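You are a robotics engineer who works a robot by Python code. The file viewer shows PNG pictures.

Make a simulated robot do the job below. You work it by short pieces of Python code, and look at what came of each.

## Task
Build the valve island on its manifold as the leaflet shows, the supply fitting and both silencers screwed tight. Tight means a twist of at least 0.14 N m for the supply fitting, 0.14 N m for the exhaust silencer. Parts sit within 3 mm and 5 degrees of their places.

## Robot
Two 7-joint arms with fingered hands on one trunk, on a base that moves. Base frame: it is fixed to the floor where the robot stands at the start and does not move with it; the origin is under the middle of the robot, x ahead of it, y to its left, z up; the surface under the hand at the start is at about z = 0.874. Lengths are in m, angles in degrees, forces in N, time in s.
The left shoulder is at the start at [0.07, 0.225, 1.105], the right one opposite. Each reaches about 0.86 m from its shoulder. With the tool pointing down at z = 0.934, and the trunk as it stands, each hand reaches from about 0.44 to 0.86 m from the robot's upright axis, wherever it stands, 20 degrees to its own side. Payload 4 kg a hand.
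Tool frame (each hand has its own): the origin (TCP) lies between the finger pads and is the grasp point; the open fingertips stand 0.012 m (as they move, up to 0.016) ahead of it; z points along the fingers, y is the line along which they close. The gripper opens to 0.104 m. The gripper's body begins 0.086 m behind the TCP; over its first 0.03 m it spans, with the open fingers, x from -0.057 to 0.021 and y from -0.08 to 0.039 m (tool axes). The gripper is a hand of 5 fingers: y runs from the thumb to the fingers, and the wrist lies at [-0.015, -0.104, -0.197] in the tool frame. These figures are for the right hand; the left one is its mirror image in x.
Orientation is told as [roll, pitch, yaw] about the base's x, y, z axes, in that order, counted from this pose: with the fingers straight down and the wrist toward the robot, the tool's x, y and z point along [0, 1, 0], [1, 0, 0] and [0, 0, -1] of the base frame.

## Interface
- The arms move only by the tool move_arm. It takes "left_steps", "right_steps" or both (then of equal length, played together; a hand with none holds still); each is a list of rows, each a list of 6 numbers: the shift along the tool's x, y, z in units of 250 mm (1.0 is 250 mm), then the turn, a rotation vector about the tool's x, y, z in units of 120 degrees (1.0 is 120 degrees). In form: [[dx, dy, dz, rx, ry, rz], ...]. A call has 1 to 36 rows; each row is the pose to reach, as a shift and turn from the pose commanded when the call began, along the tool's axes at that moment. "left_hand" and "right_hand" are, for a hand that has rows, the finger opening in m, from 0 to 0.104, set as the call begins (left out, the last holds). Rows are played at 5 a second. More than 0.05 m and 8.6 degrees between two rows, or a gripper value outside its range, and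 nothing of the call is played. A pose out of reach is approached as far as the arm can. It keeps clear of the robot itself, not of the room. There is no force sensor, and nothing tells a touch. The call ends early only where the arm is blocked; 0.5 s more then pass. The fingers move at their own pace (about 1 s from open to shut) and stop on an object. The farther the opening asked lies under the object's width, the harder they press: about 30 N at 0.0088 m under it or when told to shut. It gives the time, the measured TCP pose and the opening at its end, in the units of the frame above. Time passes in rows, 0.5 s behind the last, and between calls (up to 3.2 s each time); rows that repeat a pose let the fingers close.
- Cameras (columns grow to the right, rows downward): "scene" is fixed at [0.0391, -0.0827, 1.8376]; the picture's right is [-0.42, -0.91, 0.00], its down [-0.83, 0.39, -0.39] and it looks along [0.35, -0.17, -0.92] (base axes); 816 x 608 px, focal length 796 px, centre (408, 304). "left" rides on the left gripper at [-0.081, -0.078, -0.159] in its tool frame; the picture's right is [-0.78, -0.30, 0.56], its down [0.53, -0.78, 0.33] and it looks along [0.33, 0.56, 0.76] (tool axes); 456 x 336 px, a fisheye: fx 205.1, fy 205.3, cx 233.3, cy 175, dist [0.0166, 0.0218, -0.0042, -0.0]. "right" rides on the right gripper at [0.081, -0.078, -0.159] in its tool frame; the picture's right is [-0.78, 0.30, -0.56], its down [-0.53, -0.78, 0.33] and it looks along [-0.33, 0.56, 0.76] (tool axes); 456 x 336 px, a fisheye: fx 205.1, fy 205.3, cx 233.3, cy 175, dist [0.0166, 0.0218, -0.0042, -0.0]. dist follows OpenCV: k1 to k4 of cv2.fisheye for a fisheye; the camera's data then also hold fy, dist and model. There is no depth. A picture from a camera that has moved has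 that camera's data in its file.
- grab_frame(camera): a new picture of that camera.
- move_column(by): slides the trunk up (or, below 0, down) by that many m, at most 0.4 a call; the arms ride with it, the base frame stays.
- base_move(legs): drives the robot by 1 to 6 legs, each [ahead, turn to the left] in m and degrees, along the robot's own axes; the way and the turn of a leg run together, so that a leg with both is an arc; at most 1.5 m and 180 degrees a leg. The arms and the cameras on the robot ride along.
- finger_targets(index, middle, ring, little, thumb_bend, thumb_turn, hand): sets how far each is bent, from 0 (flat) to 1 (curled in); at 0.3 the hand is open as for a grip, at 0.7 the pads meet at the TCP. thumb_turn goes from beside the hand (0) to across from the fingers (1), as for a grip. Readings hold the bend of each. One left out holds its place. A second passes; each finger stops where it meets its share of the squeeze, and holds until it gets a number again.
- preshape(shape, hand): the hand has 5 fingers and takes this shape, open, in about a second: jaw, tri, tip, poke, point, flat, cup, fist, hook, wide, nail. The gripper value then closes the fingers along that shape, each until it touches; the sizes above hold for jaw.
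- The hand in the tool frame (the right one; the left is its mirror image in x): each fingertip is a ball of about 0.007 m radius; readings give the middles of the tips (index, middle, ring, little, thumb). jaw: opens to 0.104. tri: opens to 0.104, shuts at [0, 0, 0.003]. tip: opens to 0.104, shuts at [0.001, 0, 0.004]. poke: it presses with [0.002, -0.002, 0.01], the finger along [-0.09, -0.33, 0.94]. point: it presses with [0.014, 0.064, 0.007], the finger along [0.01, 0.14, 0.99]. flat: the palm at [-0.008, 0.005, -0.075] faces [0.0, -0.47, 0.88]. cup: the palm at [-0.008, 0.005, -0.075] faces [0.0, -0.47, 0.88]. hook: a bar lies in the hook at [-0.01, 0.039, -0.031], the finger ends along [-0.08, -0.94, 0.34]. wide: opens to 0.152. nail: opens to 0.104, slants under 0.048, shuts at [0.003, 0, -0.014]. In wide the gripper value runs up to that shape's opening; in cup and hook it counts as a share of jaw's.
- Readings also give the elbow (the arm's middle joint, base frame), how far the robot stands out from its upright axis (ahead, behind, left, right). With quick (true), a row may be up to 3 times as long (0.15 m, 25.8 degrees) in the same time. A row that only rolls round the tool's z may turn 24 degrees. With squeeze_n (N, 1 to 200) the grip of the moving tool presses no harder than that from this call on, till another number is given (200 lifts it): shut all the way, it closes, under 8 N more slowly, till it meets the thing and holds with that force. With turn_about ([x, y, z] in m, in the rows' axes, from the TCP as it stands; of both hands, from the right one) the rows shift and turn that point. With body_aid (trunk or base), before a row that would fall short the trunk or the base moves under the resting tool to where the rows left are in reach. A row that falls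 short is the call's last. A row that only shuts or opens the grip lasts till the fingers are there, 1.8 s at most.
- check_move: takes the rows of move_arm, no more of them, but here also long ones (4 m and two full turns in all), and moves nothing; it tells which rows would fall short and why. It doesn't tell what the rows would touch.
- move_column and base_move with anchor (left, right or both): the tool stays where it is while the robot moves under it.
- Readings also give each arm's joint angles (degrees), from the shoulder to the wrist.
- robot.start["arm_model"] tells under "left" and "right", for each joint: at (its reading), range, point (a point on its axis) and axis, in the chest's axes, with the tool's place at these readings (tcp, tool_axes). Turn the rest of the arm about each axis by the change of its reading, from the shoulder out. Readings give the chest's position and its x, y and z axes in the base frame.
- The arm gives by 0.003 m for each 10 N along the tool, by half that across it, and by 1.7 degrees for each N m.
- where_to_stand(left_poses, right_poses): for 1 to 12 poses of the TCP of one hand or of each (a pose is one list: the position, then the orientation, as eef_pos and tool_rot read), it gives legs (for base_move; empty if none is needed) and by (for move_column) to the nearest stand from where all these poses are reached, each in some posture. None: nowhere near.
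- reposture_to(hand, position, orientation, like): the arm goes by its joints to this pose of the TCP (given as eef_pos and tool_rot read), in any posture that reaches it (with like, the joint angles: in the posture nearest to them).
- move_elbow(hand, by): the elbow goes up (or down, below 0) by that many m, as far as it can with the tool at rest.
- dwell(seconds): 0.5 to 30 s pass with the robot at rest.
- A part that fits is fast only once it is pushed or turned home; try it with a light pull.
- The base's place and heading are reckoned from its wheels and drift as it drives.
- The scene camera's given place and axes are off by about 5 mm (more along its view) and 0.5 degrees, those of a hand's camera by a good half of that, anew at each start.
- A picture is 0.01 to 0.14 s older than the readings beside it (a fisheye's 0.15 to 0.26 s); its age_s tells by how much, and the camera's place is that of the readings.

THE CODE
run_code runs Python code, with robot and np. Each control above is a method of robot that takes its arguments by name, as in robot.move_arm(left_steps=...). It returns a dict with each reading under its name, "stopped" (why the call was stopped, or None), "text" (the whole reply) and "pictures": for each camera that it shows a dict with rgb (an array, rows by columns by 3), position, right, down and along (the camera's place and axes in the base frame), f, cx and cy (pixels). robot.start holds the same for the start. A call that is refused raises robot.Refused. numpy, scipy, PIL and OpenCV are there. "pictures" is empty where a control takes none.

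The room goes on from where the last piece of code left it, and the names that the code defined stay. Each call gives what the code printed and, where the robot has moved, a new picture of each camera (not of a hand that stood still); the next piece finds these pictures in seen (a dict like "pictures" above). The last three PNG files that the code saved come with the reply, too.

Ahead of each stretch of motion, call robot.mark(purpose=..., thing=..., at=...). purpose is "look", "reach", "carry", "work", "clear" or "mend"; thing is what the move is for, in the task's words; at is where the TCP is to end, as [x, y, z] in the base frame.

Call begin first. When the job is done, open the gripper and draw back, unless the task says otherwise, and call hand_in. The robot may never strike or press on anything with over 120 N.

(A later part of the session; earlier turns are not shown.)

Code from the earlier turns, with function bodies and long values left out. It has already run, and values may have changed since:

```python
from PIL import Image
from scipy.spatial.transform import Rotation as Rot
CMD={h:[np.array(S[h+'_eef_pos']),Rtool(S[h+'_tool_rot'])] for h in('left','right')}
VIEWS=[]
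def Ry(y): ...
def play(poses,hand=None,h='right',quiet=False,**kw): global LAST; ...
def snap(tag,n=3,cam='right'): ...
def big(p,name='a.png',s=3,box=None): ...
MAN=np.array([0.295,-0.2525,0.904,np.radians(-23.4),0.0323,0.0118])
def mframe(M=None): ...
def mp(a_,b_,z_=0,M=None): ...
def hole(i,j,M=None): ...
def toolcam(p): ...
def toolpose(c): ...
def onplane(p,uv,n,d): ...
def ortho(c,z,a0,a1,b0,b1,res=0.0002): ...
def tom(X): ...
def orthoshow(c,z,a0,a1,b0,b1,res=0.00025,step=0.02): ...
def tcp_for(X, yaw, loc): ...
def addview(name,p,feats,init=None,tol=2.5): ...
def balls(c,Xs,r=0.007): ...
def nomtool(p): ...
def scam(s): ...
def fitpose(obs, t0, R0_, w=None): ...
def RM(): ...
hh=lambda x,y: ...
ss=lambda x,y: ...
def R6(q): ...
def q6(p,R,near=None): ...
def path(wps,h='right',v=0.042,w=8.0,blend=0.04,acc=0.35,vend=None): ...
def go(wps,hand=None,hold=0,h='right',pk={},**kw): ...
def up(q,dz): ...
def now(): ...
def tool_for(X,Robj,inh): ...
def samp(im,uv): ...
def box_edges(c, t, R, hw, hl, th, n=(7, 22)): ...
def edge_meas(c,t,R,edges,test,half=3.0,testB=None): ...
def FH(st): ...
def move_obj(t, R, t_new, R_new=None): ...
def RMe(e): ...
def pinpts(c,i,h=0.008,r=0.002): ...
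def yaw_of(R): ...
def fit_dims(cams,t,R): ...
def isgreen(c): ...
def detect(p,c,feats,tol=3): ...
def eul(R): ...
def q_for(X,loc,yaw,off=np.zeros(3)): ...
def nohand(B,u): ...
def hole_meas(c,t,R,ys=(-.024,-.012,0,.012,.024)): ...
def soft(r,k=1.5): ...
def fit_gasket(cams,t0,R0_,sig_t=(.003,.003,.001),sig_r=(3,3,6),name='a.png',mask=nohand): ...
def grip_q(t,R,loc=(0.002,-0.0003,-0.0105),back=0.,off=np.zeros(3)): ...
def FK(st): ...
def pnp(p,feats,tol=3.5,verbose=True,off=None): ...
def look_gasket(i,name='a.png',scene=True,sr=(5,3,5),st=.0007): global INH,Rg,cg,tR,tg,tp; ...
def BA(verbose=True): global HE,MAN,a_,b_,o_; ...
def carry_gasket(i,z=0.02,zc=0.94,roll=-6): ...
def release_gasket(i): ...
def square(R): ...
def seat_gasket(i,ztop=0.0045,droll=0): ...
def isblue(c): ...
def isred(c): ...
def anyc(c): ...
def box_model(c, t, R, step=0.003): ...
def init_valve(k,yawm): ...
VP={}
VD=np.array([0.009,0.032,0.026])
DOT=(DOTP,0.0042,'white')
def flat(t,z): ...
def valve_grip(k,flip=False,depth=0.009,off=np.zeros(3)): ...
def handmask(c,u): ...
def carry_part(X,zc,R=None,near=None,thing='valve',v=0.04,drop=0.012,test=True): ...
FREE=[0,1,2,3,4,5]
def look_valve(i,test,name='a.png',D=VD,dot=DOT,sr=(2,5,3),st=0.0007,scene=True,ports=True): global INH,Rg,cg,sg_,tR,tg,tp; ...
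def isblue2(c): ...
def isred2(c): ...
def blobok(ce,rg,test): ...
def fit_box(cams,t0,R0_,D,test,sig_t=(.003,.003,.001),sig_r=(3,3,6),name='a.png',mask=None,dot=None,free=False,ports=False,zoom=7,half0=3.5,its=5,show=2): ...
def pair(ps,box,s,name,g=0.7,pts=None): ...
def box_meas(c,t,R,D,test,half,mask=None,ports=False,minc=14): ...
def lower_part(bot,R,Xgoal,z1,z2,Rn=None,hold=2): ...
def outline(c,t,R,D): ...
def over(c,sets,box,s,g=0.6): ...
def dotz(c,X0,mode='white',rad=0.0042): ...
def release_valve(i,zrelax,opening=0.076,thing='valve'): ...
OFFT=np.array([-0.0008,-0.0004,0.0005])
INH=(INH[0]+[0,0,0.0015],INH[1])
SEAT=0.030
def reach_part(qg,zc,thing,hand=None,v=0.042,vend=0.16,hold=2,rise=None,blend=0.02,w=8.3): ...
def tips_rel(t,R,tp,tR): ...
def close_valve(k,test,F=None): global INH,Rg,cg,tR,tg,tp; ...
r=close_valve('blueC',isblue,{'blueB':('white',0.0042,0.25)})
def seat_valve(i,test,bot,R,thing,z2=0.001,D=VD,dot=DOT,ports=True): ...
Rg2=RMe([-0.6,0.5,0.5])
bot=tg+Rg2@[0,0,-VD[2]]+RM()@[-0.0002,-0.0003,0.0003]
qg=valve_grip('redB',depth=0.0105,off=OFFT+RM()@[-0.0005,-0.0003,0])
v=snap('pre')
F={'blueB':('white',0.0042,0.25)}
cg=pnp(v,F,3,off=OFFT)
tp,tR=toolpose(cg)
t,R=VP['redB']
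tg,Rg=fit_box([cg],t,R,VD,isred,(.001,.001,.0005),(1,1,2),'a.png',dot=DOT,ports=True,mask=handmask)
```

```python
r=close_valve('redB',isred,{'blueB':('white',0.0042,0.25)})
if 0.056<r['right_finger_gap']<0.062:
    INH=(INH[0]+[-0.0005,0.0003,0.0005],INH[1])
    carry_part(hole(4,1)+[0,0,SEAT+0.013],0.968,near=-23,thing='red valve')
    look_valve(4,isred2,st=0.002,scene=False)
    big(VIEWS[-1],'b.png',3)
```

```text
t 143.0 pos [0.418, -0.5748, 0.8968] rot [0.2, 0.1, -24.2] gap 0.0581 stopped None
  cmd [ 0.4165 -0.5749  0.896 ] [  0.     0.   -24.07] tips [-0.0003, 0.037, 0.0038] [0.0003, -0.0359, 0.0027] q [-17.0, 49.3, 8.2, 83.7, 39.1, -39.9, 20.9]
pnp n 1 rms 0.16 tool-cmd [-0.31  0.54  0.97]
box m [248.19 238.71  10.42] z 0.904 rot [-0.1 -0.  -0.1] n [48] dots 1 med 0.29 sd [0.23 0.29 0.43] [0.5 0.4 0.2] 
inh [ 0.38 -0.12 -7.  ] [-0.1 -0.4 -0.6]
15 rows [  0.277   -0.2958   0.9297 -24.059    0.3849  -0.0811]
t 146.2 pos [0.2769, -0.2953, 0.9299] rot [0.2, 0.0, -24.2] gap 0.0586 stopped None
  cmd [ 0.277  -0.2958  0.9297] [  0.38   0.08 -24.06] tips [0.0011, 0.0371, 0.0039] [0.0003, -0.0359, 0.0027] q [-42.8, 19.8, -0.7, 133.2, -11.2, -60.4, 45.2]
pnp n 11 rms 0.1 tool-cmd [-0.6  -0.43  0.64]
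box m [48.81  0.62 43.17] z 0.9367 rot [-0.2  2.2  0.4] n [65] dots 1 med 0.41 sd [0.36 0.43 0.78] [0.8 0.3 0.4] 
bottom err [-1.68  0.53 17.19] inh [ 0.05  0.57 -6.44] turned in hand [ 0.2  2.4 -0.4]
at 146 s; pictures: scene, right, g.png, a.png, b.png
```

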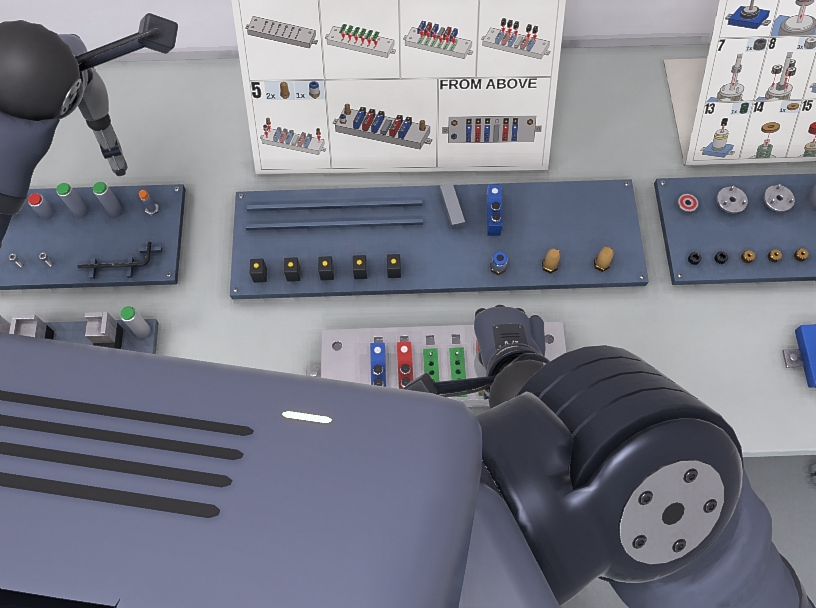

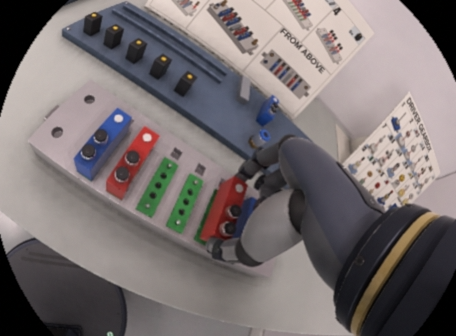

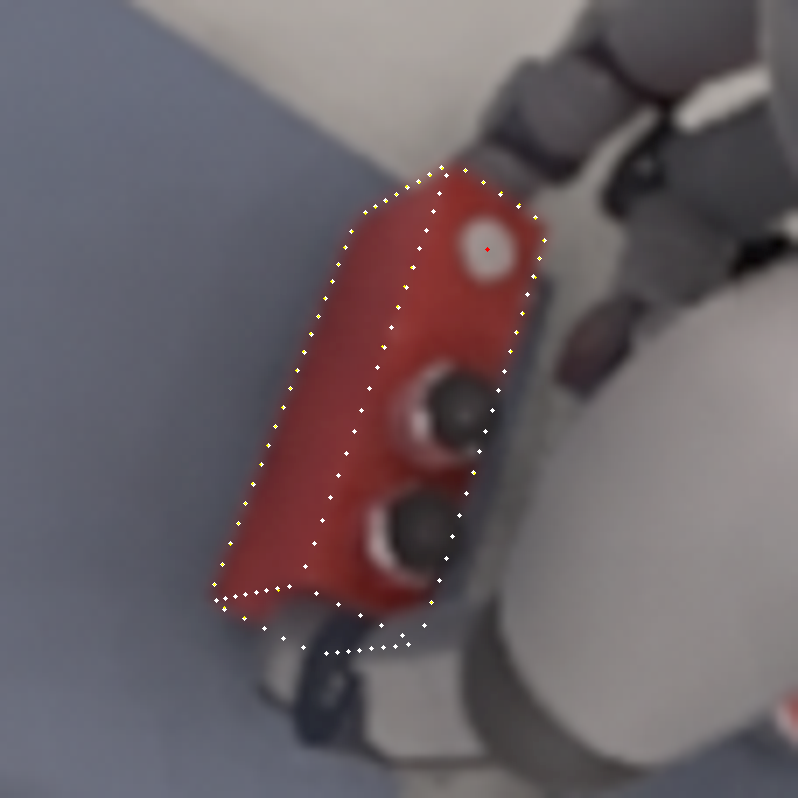

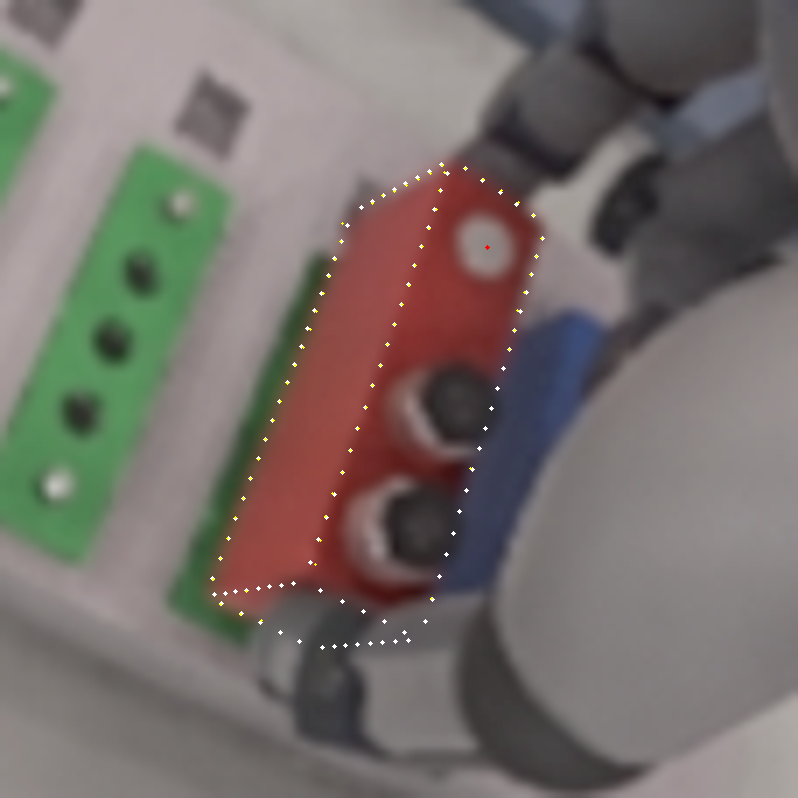

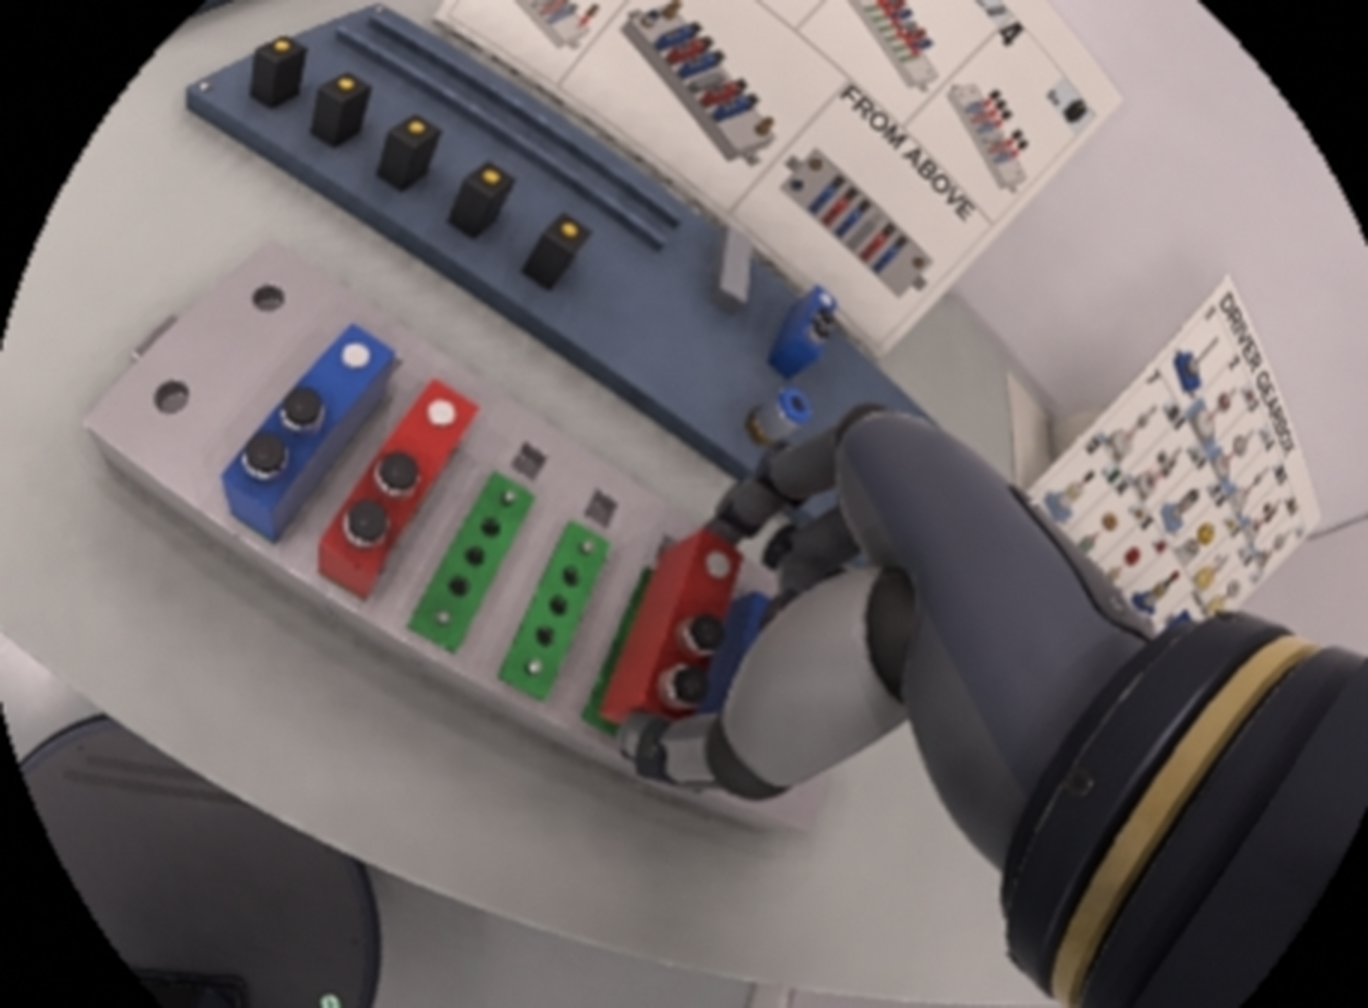

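```python
Rg2=RMe([-0.2,1.2,0.2]); bot=tg+Rg2@[0,0,-VD[2]]; print(tom(bot)*1000)
seat_valve(4,isred2,bot,Rg2,'red valve')
```

```text
[48.2638  0.5239 17.1802]
t 148.1 pos [0.2754, -0.2958, 0.9175] rot [-0.7, -0.3, -24.2] gap 0.0582 stopped None
  cmd [ 0.2762 -0.2963  0.9135] [ -0.81  -0.13 -24.26] tips [0.0011, 0.0371, 0.0039] [0.0003, -0.0359, 0.0027] q [-42.3, 18.8, -1.4, 130.9, -13.2, -58.8, 45.3]
pnp n 10 rms 0.12 tool-cmd [-0.59  0.14  4.44]
box m [49.75 -0.35 30.91] z 0.9245 rot [-0.3  3.8  0.4] n [60] dots 1 med 0.35 sd [0.37 0.33 0.74] [0.6 0.3 0.3] 
bottom err [-1.47 -0.47  4.97] inh [-0.69  0.45 -6.54] turned in hand [0.4 2.5 0.1]
0 (np.float64(0.61), array([-0.02, -0.01]))
1 (np.float64(0.73), array([0.27, 0.13]))
4 (np.float64(0.37), array([-0.06, -0.13]))
5 (np.float64(19.48), array([ -3.85, -11.15]))
at 148 s; pictures: scene, right, a.png, b.png
```

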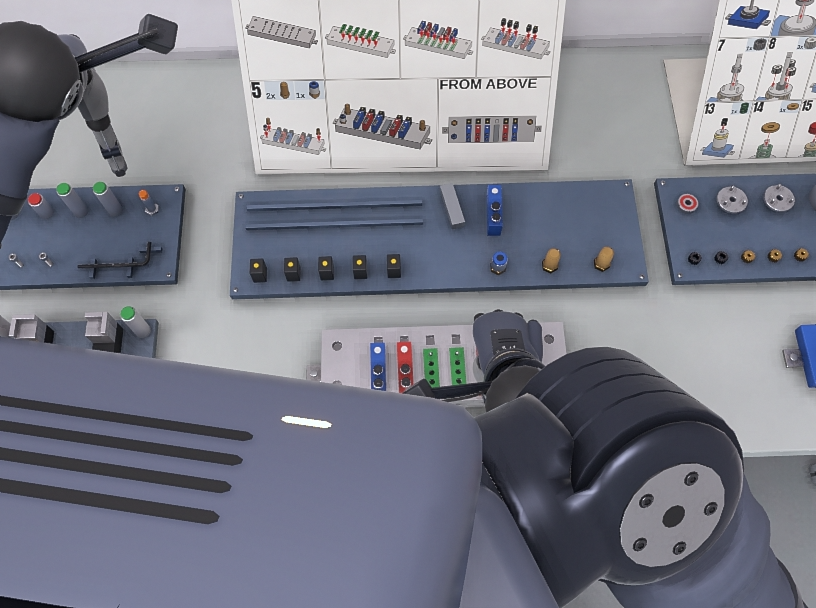

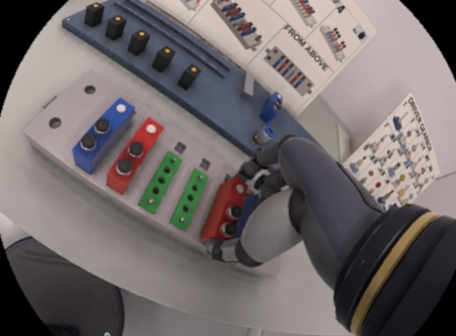

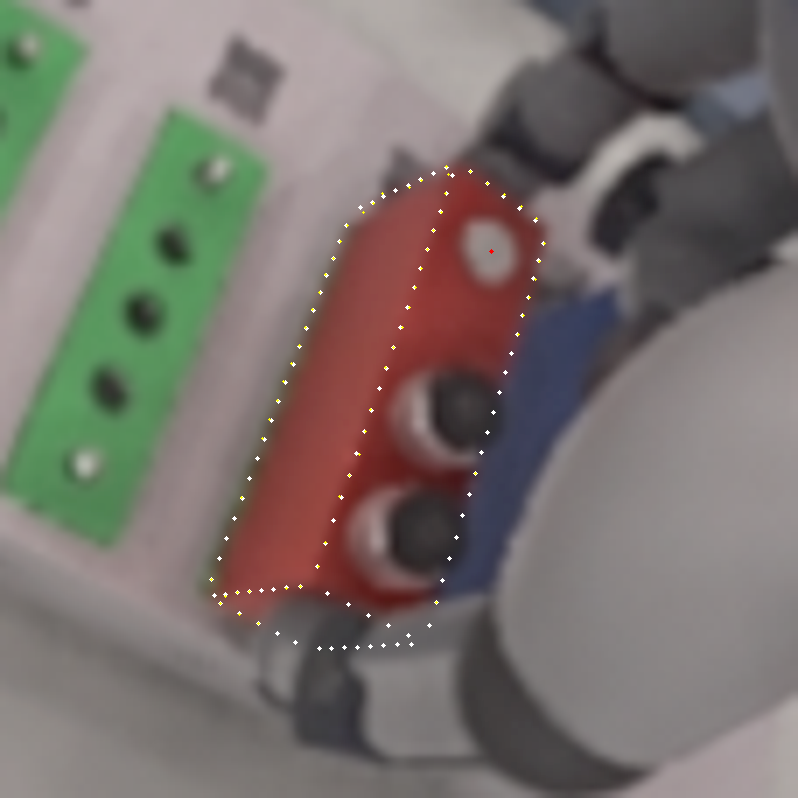

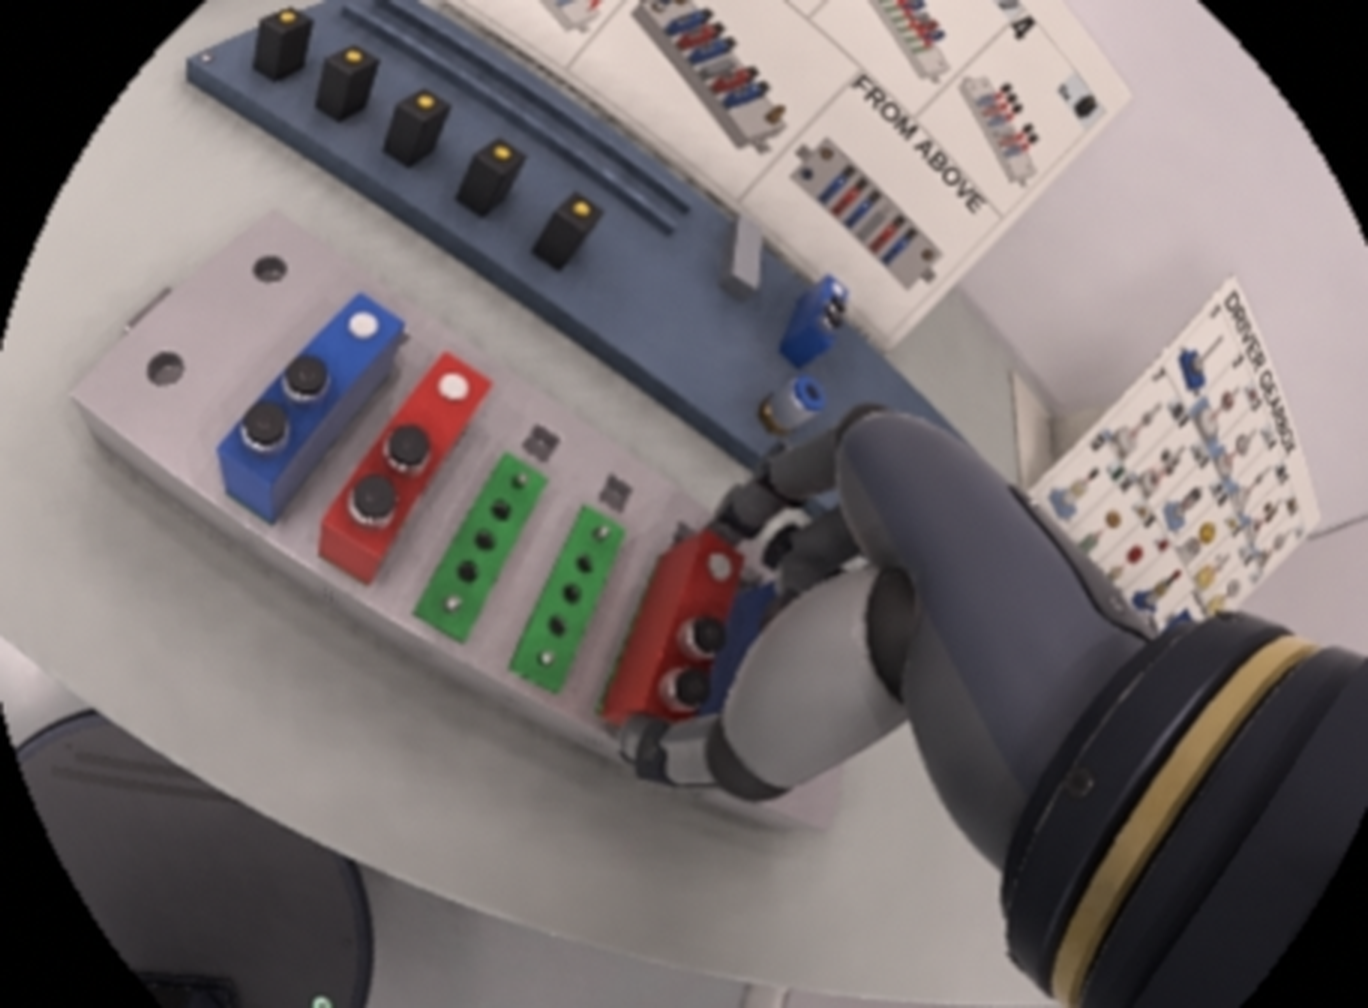

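```python
pre=[v for v in VIEWS if v['tag']=='pre'][-2:]
cA=pnp(pre[0],{'blueB':('white',0.0042,0.25),'blueC':('white',0.0042,0.25)},3,off=OFFT); cB=pnp(pre[1],{'blueB':('white',0.0042,0.25)},3,off=OFFT)
sg_=scam(snap('s',cam='scene'))
t0=mp(22.5e-3,244e-3,0.888-MAN[2]); R0b=RMe([0,0,14])
tb,Rb=fit_box([cA,cB,sg_,cg],t0,R0b,[0.009,0.032,0.011],anyc,(.003,.003,.002),(0.3,0.3,3),'a.png',dot=None,free=True,mask=handmask,show=3,zoom=8)
```

```text
pnp n 2 rms 0.23 tool-cmd [-0.36 -0.02  0.53]
pnp n 1 rms 0.17 tool-cmd [-0.46  0.61  0.88]
box m [ 23.6  244.53  -3.  ] z 0.8906 rot [ 0.3 -0.1 12.4] n [56, 80, 56, 60] dots 0 med 0.42 sd [0.05 0.13 0.14] [0.2 0.2 0.1] ('D', array([ 8.78, 31.69, 17.25]), 'dot', None, array([ 0.13,  0.36, -0.43, -0.15]))
at 148 s; pictures: none, as the robot has not moved
```

View a.png

```text
The path a.png is not an absolute path, it should start with `/`. Maybe you meant /a.png?
```

```python
import os; print(os.getcwd())
tb,Rb=fit_box([cA,cB,sg_,cg],tb,Rb,[0.009,0.032,0.013],anyc,(.003,.003,.002),(0.3,0.3,3),'a2.png',dot=None,free=True,mask=handmask,show=3,zoom=8,half0=2.4)
im=Image.open('a2.png'); im.resize((1800,600)).save('a3.png')
```

```text
/workdir/runs/start0
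box m [ 23.59 244.6   -2.99] z 0.8906 rot [ 0.4 -0.2 12.3] n [54, 79, 54, 56] dots 0 med 0.42 sd [0.05 0.13 0.14] [0.2 0.2 0.1] ('D', array([ 8.79, 31.72, 17.1 ]), 'dot', None, array([ 0.11,  0.37, -0.45, -0.14]))
at 148 s; pictures: a3.png
```

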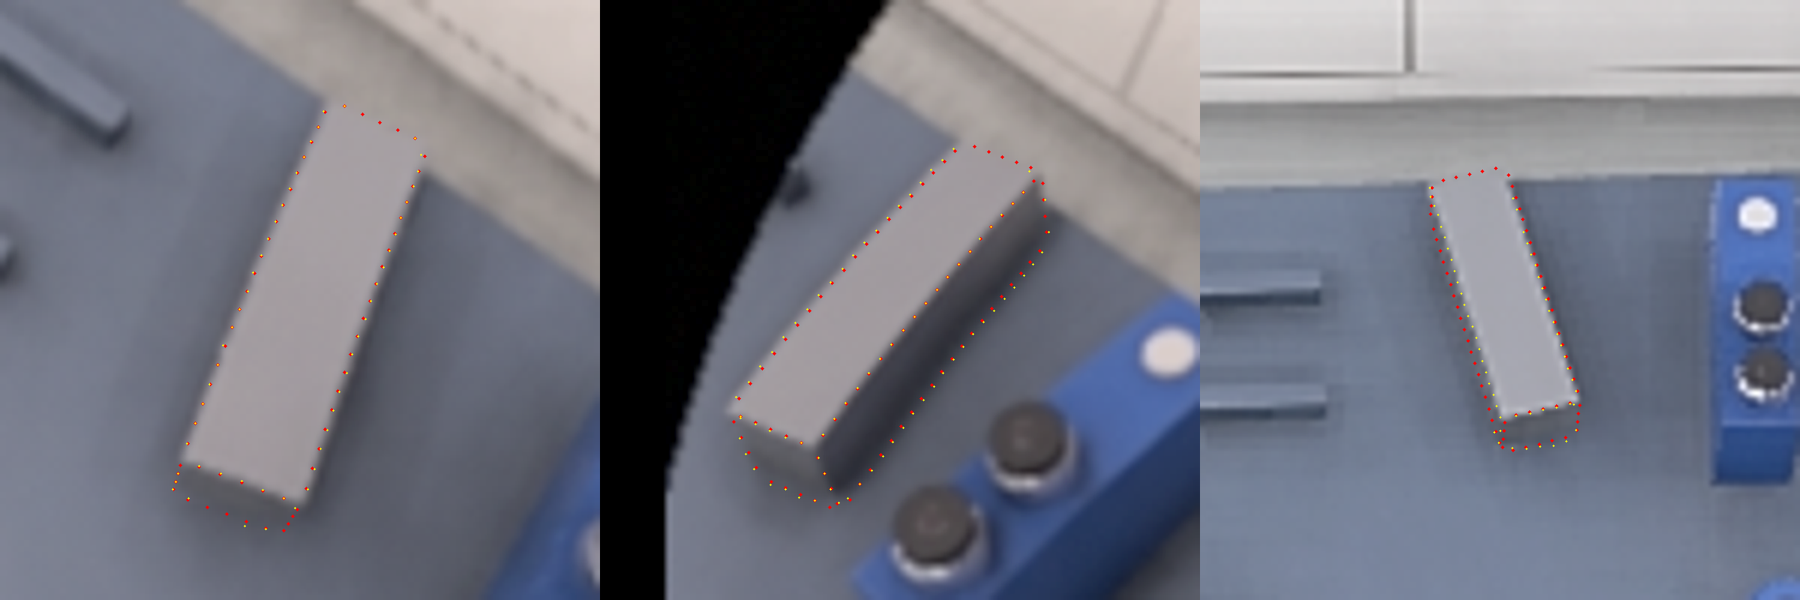

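```python
VP['blank']=(tb.copy(),RMe([0,0,12.3])); BD=np.array([0.009,0.032,0.0135])
release_valve(4,0.9172,thing='red valve')
qg=valve_grip('blank',depth=0.0048,off=OFFT+[0,0,0.0002]); print(qg)
reach_part(qg,0.955,'blanking plate',rise=0.965,vend=0.14)
v=snap('pre'); F={'blueB':('white',0.0042,0.25)}; F.update({f'c{k}':('yellow',0.0042,0.25) for k in range(5)})
cg=pnp(v,F,3,off=OFFT); tp,tR=toolpose(cg); sg_=scam(snap('s',cam='scene'))
t,R=VP['blank']
tg,Rg=fit_box([cg],t,R,BD,anyc,(.001,.001,.0005),(0.5,0.5,1),'a.png',dot=None,mask=handmask,half0=2.4)
print(tips_rel(tg,Rg,tp,tR),tips_rel(t,R,tp,tR)); big(v,'b.png',3)
```

```text
t 149.2 pos [0.2756, -0.2958, 0.9174] rot [-0.7, -0.2, -24.2] gap 0.0749 stopped None
  cmd [ 0.2762 -0.2963  0.9172] [ -0.81  -0.13 -24.26] tips [0.0004, 0.0451, 0.004] [0.001, -0.0457, 0.0029] q [-42.3, 18.8, -1.5, 131.0, -13.2, -59.1, 45.2]
[  0.5125  -0.3702   0.8881 -11.1244   0.       0.    ]
t 152.3 pos [0.5106, -0.3702, 0.8892] rot [0.1, 0.1, -11.2] gap 0.0748 stopped None
  cmd [ 0.5125 -0.3702  0.8881] [  0.     0.   -11.12] tips [0.0004, 0.0451, 0.004] [0.001, -0.0457, 0.0029] q [1.6, 30.9, -7.4, 91.1, 17.7, -53.9, 22.6]
pnp n 2 rms 0.04 tool-cmd [-1.51  0.09  0.73]
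box m [ 21.84 244.74  -3.01] z 0.8906 rot [ 0.2 -0.1 12.7] n [47] dots 0 med 0.19 sd [0.17 0.26 0.45] [0.4 0.5 0.3] 
[[  1.3  44.6  -5.9]
 [  0.1 -46.2  -4.5]] [[ -0.7  45.1  -5.8]
 [ -1.3 -45.7  -4.7]]
at 152 s; pictures: scene, right, a.png, b.png
```

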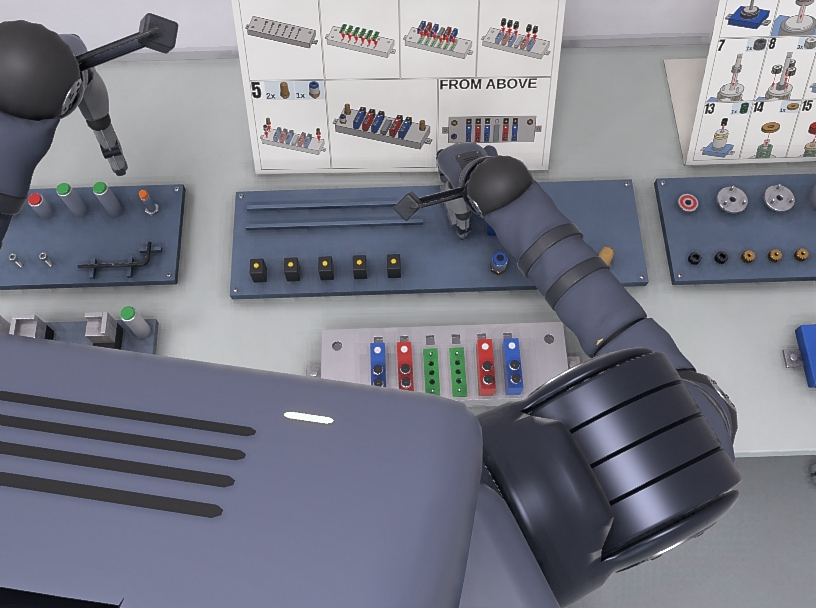

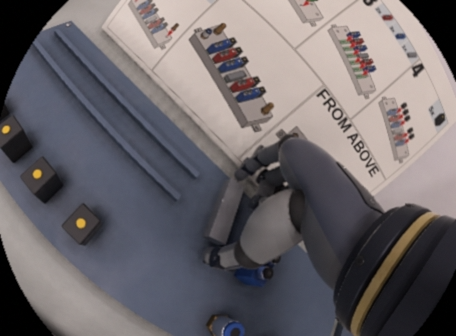

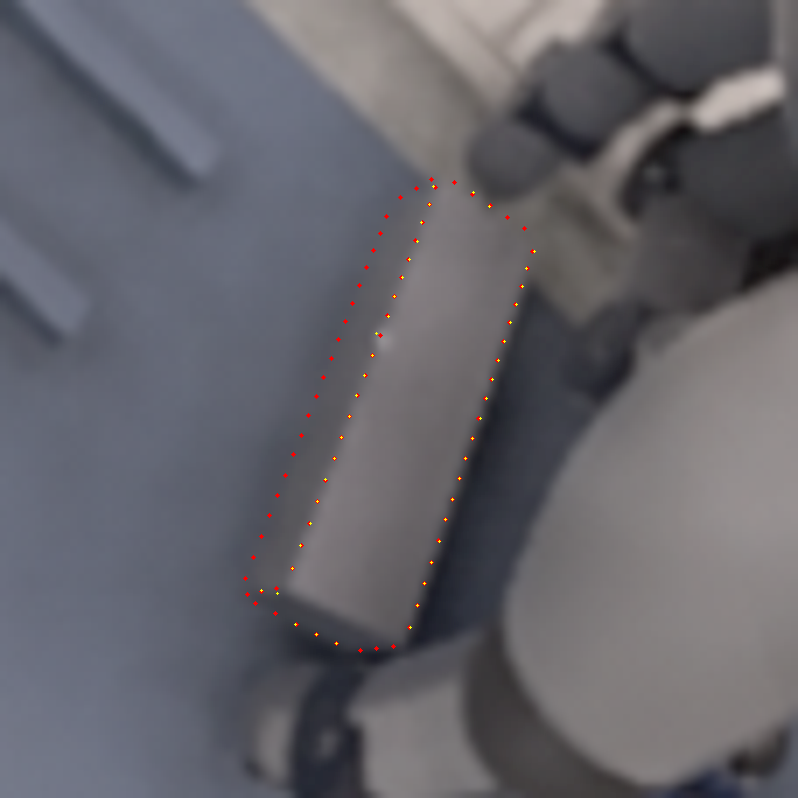

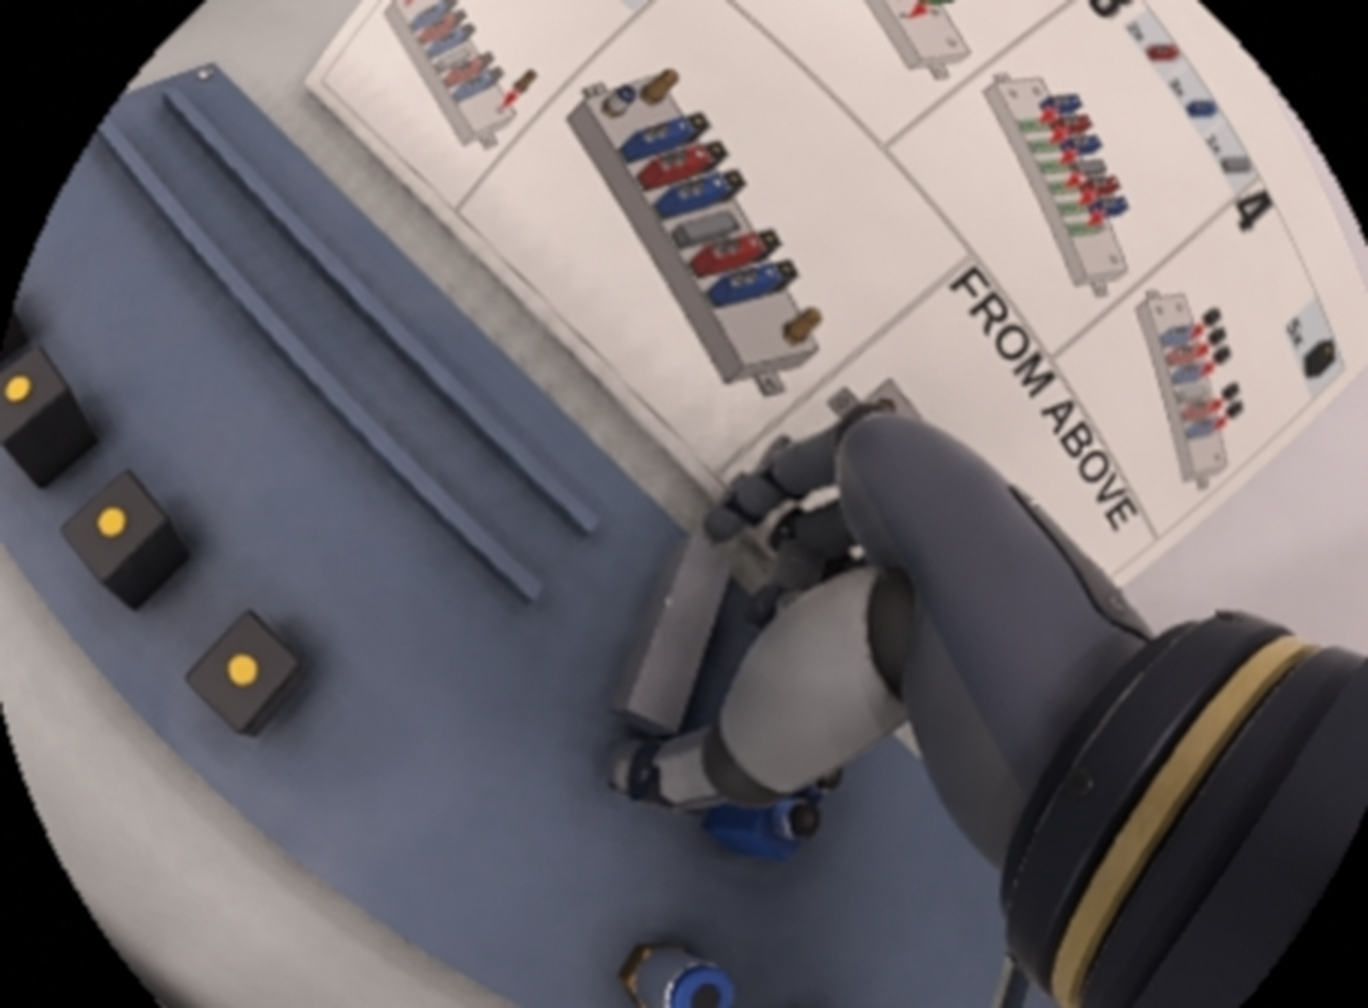

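```python
sgo=scam(dict(rgb=SCB)) if 'SCB' in globals() else None
t1,R1=fit_box([cg,cA,cB],t,R,[0.009,0.032,0.012],anyc,(.003,.003,.003),(0.2,0.2,2),'a.png',dot=None,mask=handmask,half0=2.4,show=3,zoom=8)
t2,R2=fit_box([cg,cA],t,R,[0.009,0.032,0.012],anyc,(.003,.003,.003),(0.2,0.2,2),None,dot=None,mask=handmask,half0=2.4)
t3,R3=fit_box([cg],t,R,[0.009,0.032,0.012],anyc,(.003,.003,.003),(0.2,0.2,2),None,dot=None,mask=handmask,half0=2.4)
print(tips_rel(t1,R1,tp,tR),tips_rel(t2,R2,tp,tR),tips_rel(t3,R3,tp,tR))
Image.open('a.png').resize((1800,600)).save('a3.png')
```

```text
box m [ 23.02 244.93  -3.7 ] z 0.8899 rot [-0.  -0.1 12.5] n [49, 52, 47] dots 0 med 0.72 sd [0.06 0.09 0.12] [0.2 0.2 0.1] 
box m [ 23.38 246.39  -7.02] z 0.8866 rot [ 0.1 -0.1 12.6] n [49, 49] dots 0 med 0.23 sd [0.05 0.14 0.23] [0.2 0.2 0.1] 
box m [ 21.45 243.96  -1.83] z 0.8917 rot [ 0.   0.  12.6] n [47] dots 0 med 0.19 sd [0.39 0.57 1.13] [0.2 0.2 0.2] 
[[  0.   44.7  -5.1]
 [ -1.  -46.1  -4. ]] [[ -0.6  43.3  -1.8]
 [ -1.7 -47.5  -0.6]] [[  1.8  45.3  -7. ]
 [  0.7 -45.5  -5.8]]
at 152 s; pictures: a3.png
```

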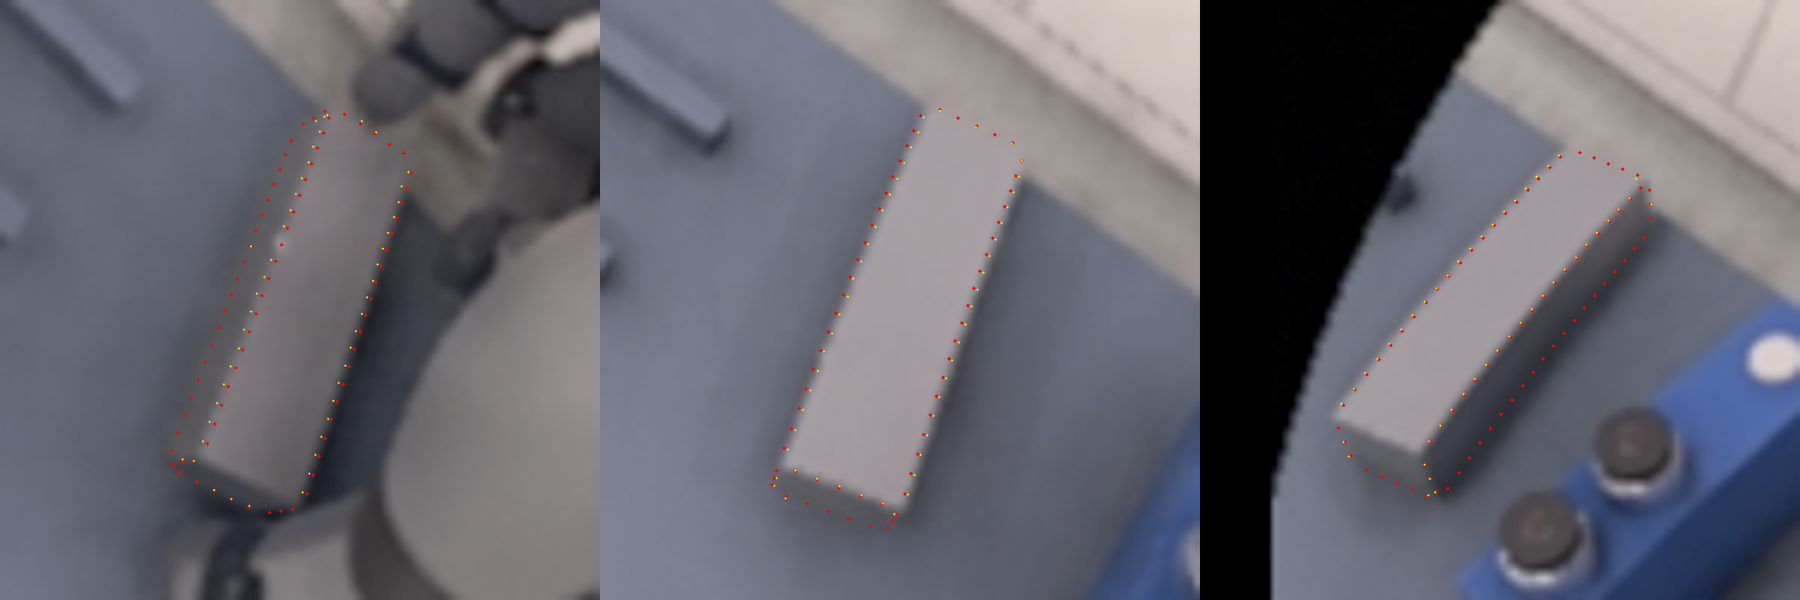

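```python
BD=np.array([0.009,0.032,0.012]); VP['blank']=(mp(0.0227,0.2451,0.8896-MAN[2]),RMe([0,0,12.5]))
q=now(); q[2]-=0.001; q[:3]+=Ry(q[3])[:,1]*0.0006
robot.mark(purpose='reach',thing='blanking plate',at=list(map(float,q[:3])))
r=play([(q[:3],R6(q))]*2,hand=0.0,squeeze_n=14)
r=play([(q[:3],R6(q))]) if r['right_finger_gap']>0.062 else r
v=snap('g'); cg=pnp(v,F,3,off=OFFT); tp,tR=toolpose(cg); t,R=VP['blank']
tg,Rg=fit_box([cg],t,R,BD,anyc,(.0015,.002,.0003),(0.7,0.7,1.5),'g.png',dot=None,mask=handmask,half0=2.4)
INH=(tR.T@(tg-tp),tR.T@Rg); print('inh',(INH[0]*1000).round(2),np.degrees(Rot.from_matrix(INH[1]@np.diag([-1,1,-1.]).T).as_rotvec()).round(1)); print(tips_rel(tg,Rg,tp,tR))
```

```text
t 153.2 pos [0.513, -0.37, 0.8872] rot [0.1, 0.1, -11.2] gap 0.0614 stopped None
  cmd [ 0.513  -0.3703  0.8871] [  0.     0.   -11.12] tips [-0.0004, 0.038, 0.0037] [-0.0001, -0.0386, 0.0032] q [1.9, 30.7, -7.6, 90.6, 17.6, -53.8, 22.6]
pnp n 2 rms 0.06 tool-cmd [-0.82  0.61  0.66]
box m [ 22.39 245.42  -3.98] z 0.8896 rot [-0.3 -0.7 12.5] n [54] dots 0 med 0.48 sd [0.12 0.22 0.29] [0.5 0.5 0.3] 
inh [ 0.12 -0.14 -1.85] [ 0.1 -0.9 -0.2]
[[  0.6  38.1  -5.5]
 [ -0.  -38.5  -5.1]]
at 153 s; pictures: scene, right, g.png
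```

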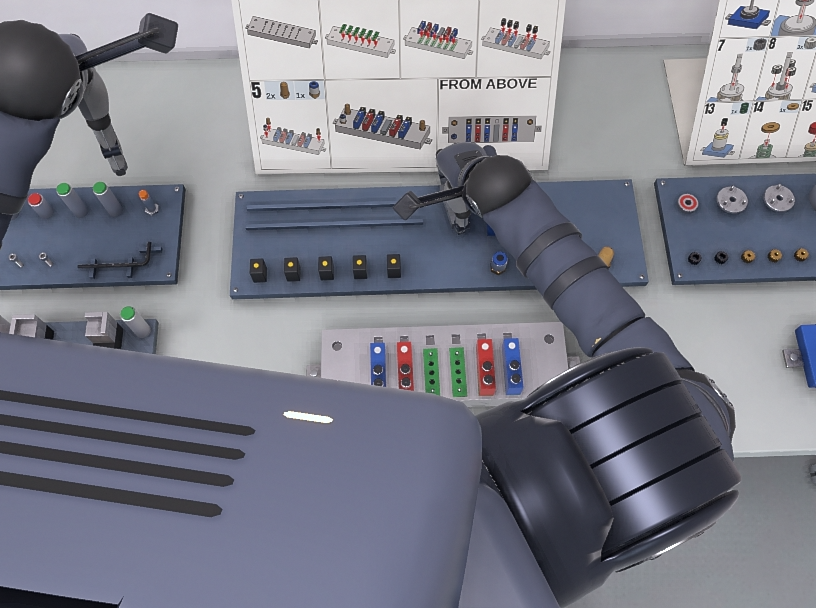

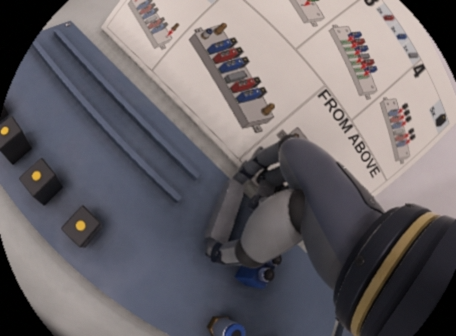

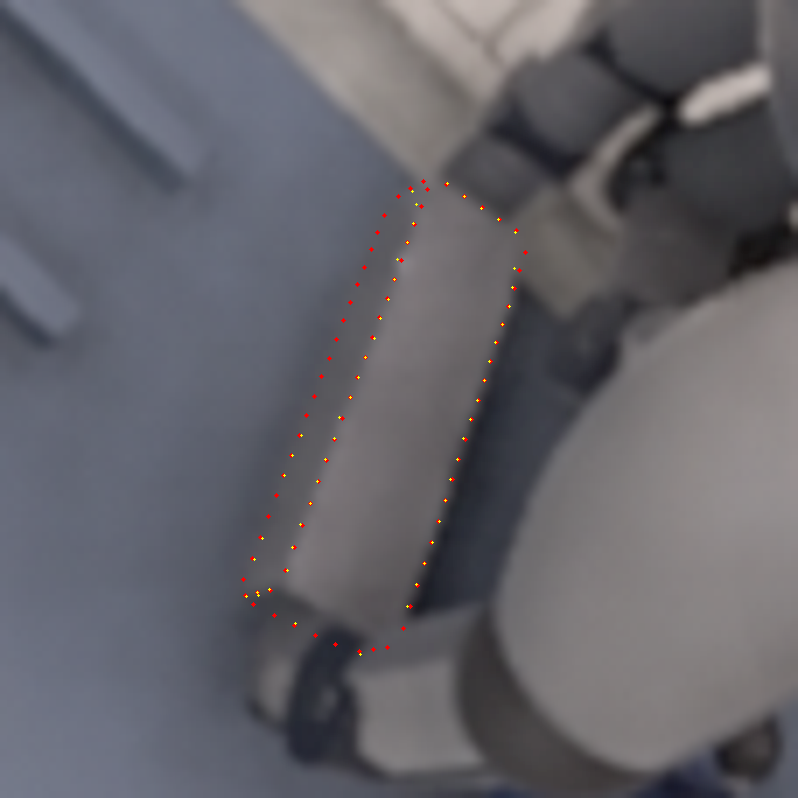

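```python
r=play([tuple(CMD['right'])],hand=0.0,squeeze_n=14)
v=snap('g'); cg=pnp(v,F,3,off=OFFT); tp,tR=toolpose(cg)
tg,Rg=fit_box([cg],t,R,BD,anyc,(.0015,.002,.0003),(0.7,0.7,1.5),'g.png',dot=None,mask=handmask,half0=2.4)
INH=(tR.T@(tg-tp),tR.T@Rg); print('inh',(INH[0]*1000).round(2),np.degrees(Rot.from_matrix(INH[1]@np.diag([-1,1,-1.]).T).as_rotvec()).round(1))
if 0.056<r['right_finger_gap']<0.063:
    carry_part(hole(3,1)+[0,0,0.016+0.013],0.937,near=-23,thing='blanking plate')
    look_valve(3,anyc,st=0.001,scene=False,D=BD,dot=None,ports=False)
    big(VIEWS[-1],'b.png',3)
```

```text
t 153.9 pos [0.5129, -0.37, 0.8871] rot [0.1, 0.1, -11.2] gap 0.0577 stopped None
  cmd [ 0.513  -0.3703  0.8871] [  0.     0.   -11.12] tips [0.0007, 0.0359, 0.0039] [0.0, -0.0372, 0.0031] q [1.9, 30.7, -7.6, 90.6, 17.5, -53.8, 22.6]
pnp n 2 rms 0.08 tool-cmd [-0.91  0.67  0.67]
box m [ 22.32 244.76  -4.02] z 0.8895 rot [-0.9  0.  12.7] n [49] dots 0 med 0.31 sd [0.13 0.22 0.29] [0.5 0.6 0.3] 
inh [ 0.28 -0.67 -1.8 ] [ 0.7 -0.2 -0.5]
13 rows [  0.2908  -0.2663   0.9204 -23.9043  -0.0953  -0.6899]
t 156.6 pos [0.29, -0.2665, 0.9209] rot [0.4, -0.9, -24.0] gap 0.0574 stopped None
  cmd [ 0.2908 -0.2663  0.9204] [  0.19  -0.67 -23.91] tips [0.0003, 0.0362, 0.0045] [0.0007, -0.0364, 0.0023] q [-39.1, 17.2, -6.4, 131.3, -17.3, -61.6, 46.8]
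pnp n 8 rms 0.08 tool-cmd [-2.22 -1.25  0.58]
box m [17.02 -2.08 29.48] z 0.923 rot [ 0.9  3.9 -0.3] n [52] dots 0 med 0.3 sd [0.39 0.35 0.85] [0.8 1.  0.3] 
bottom err [-0.29 -1.88 17.5 ] inh [ 0.66 -1.8  -2.11] turned in hand [-0.7  3.6  0.6]
at 157 s; pictures: scene, right, g.png, a.png, b.png
```

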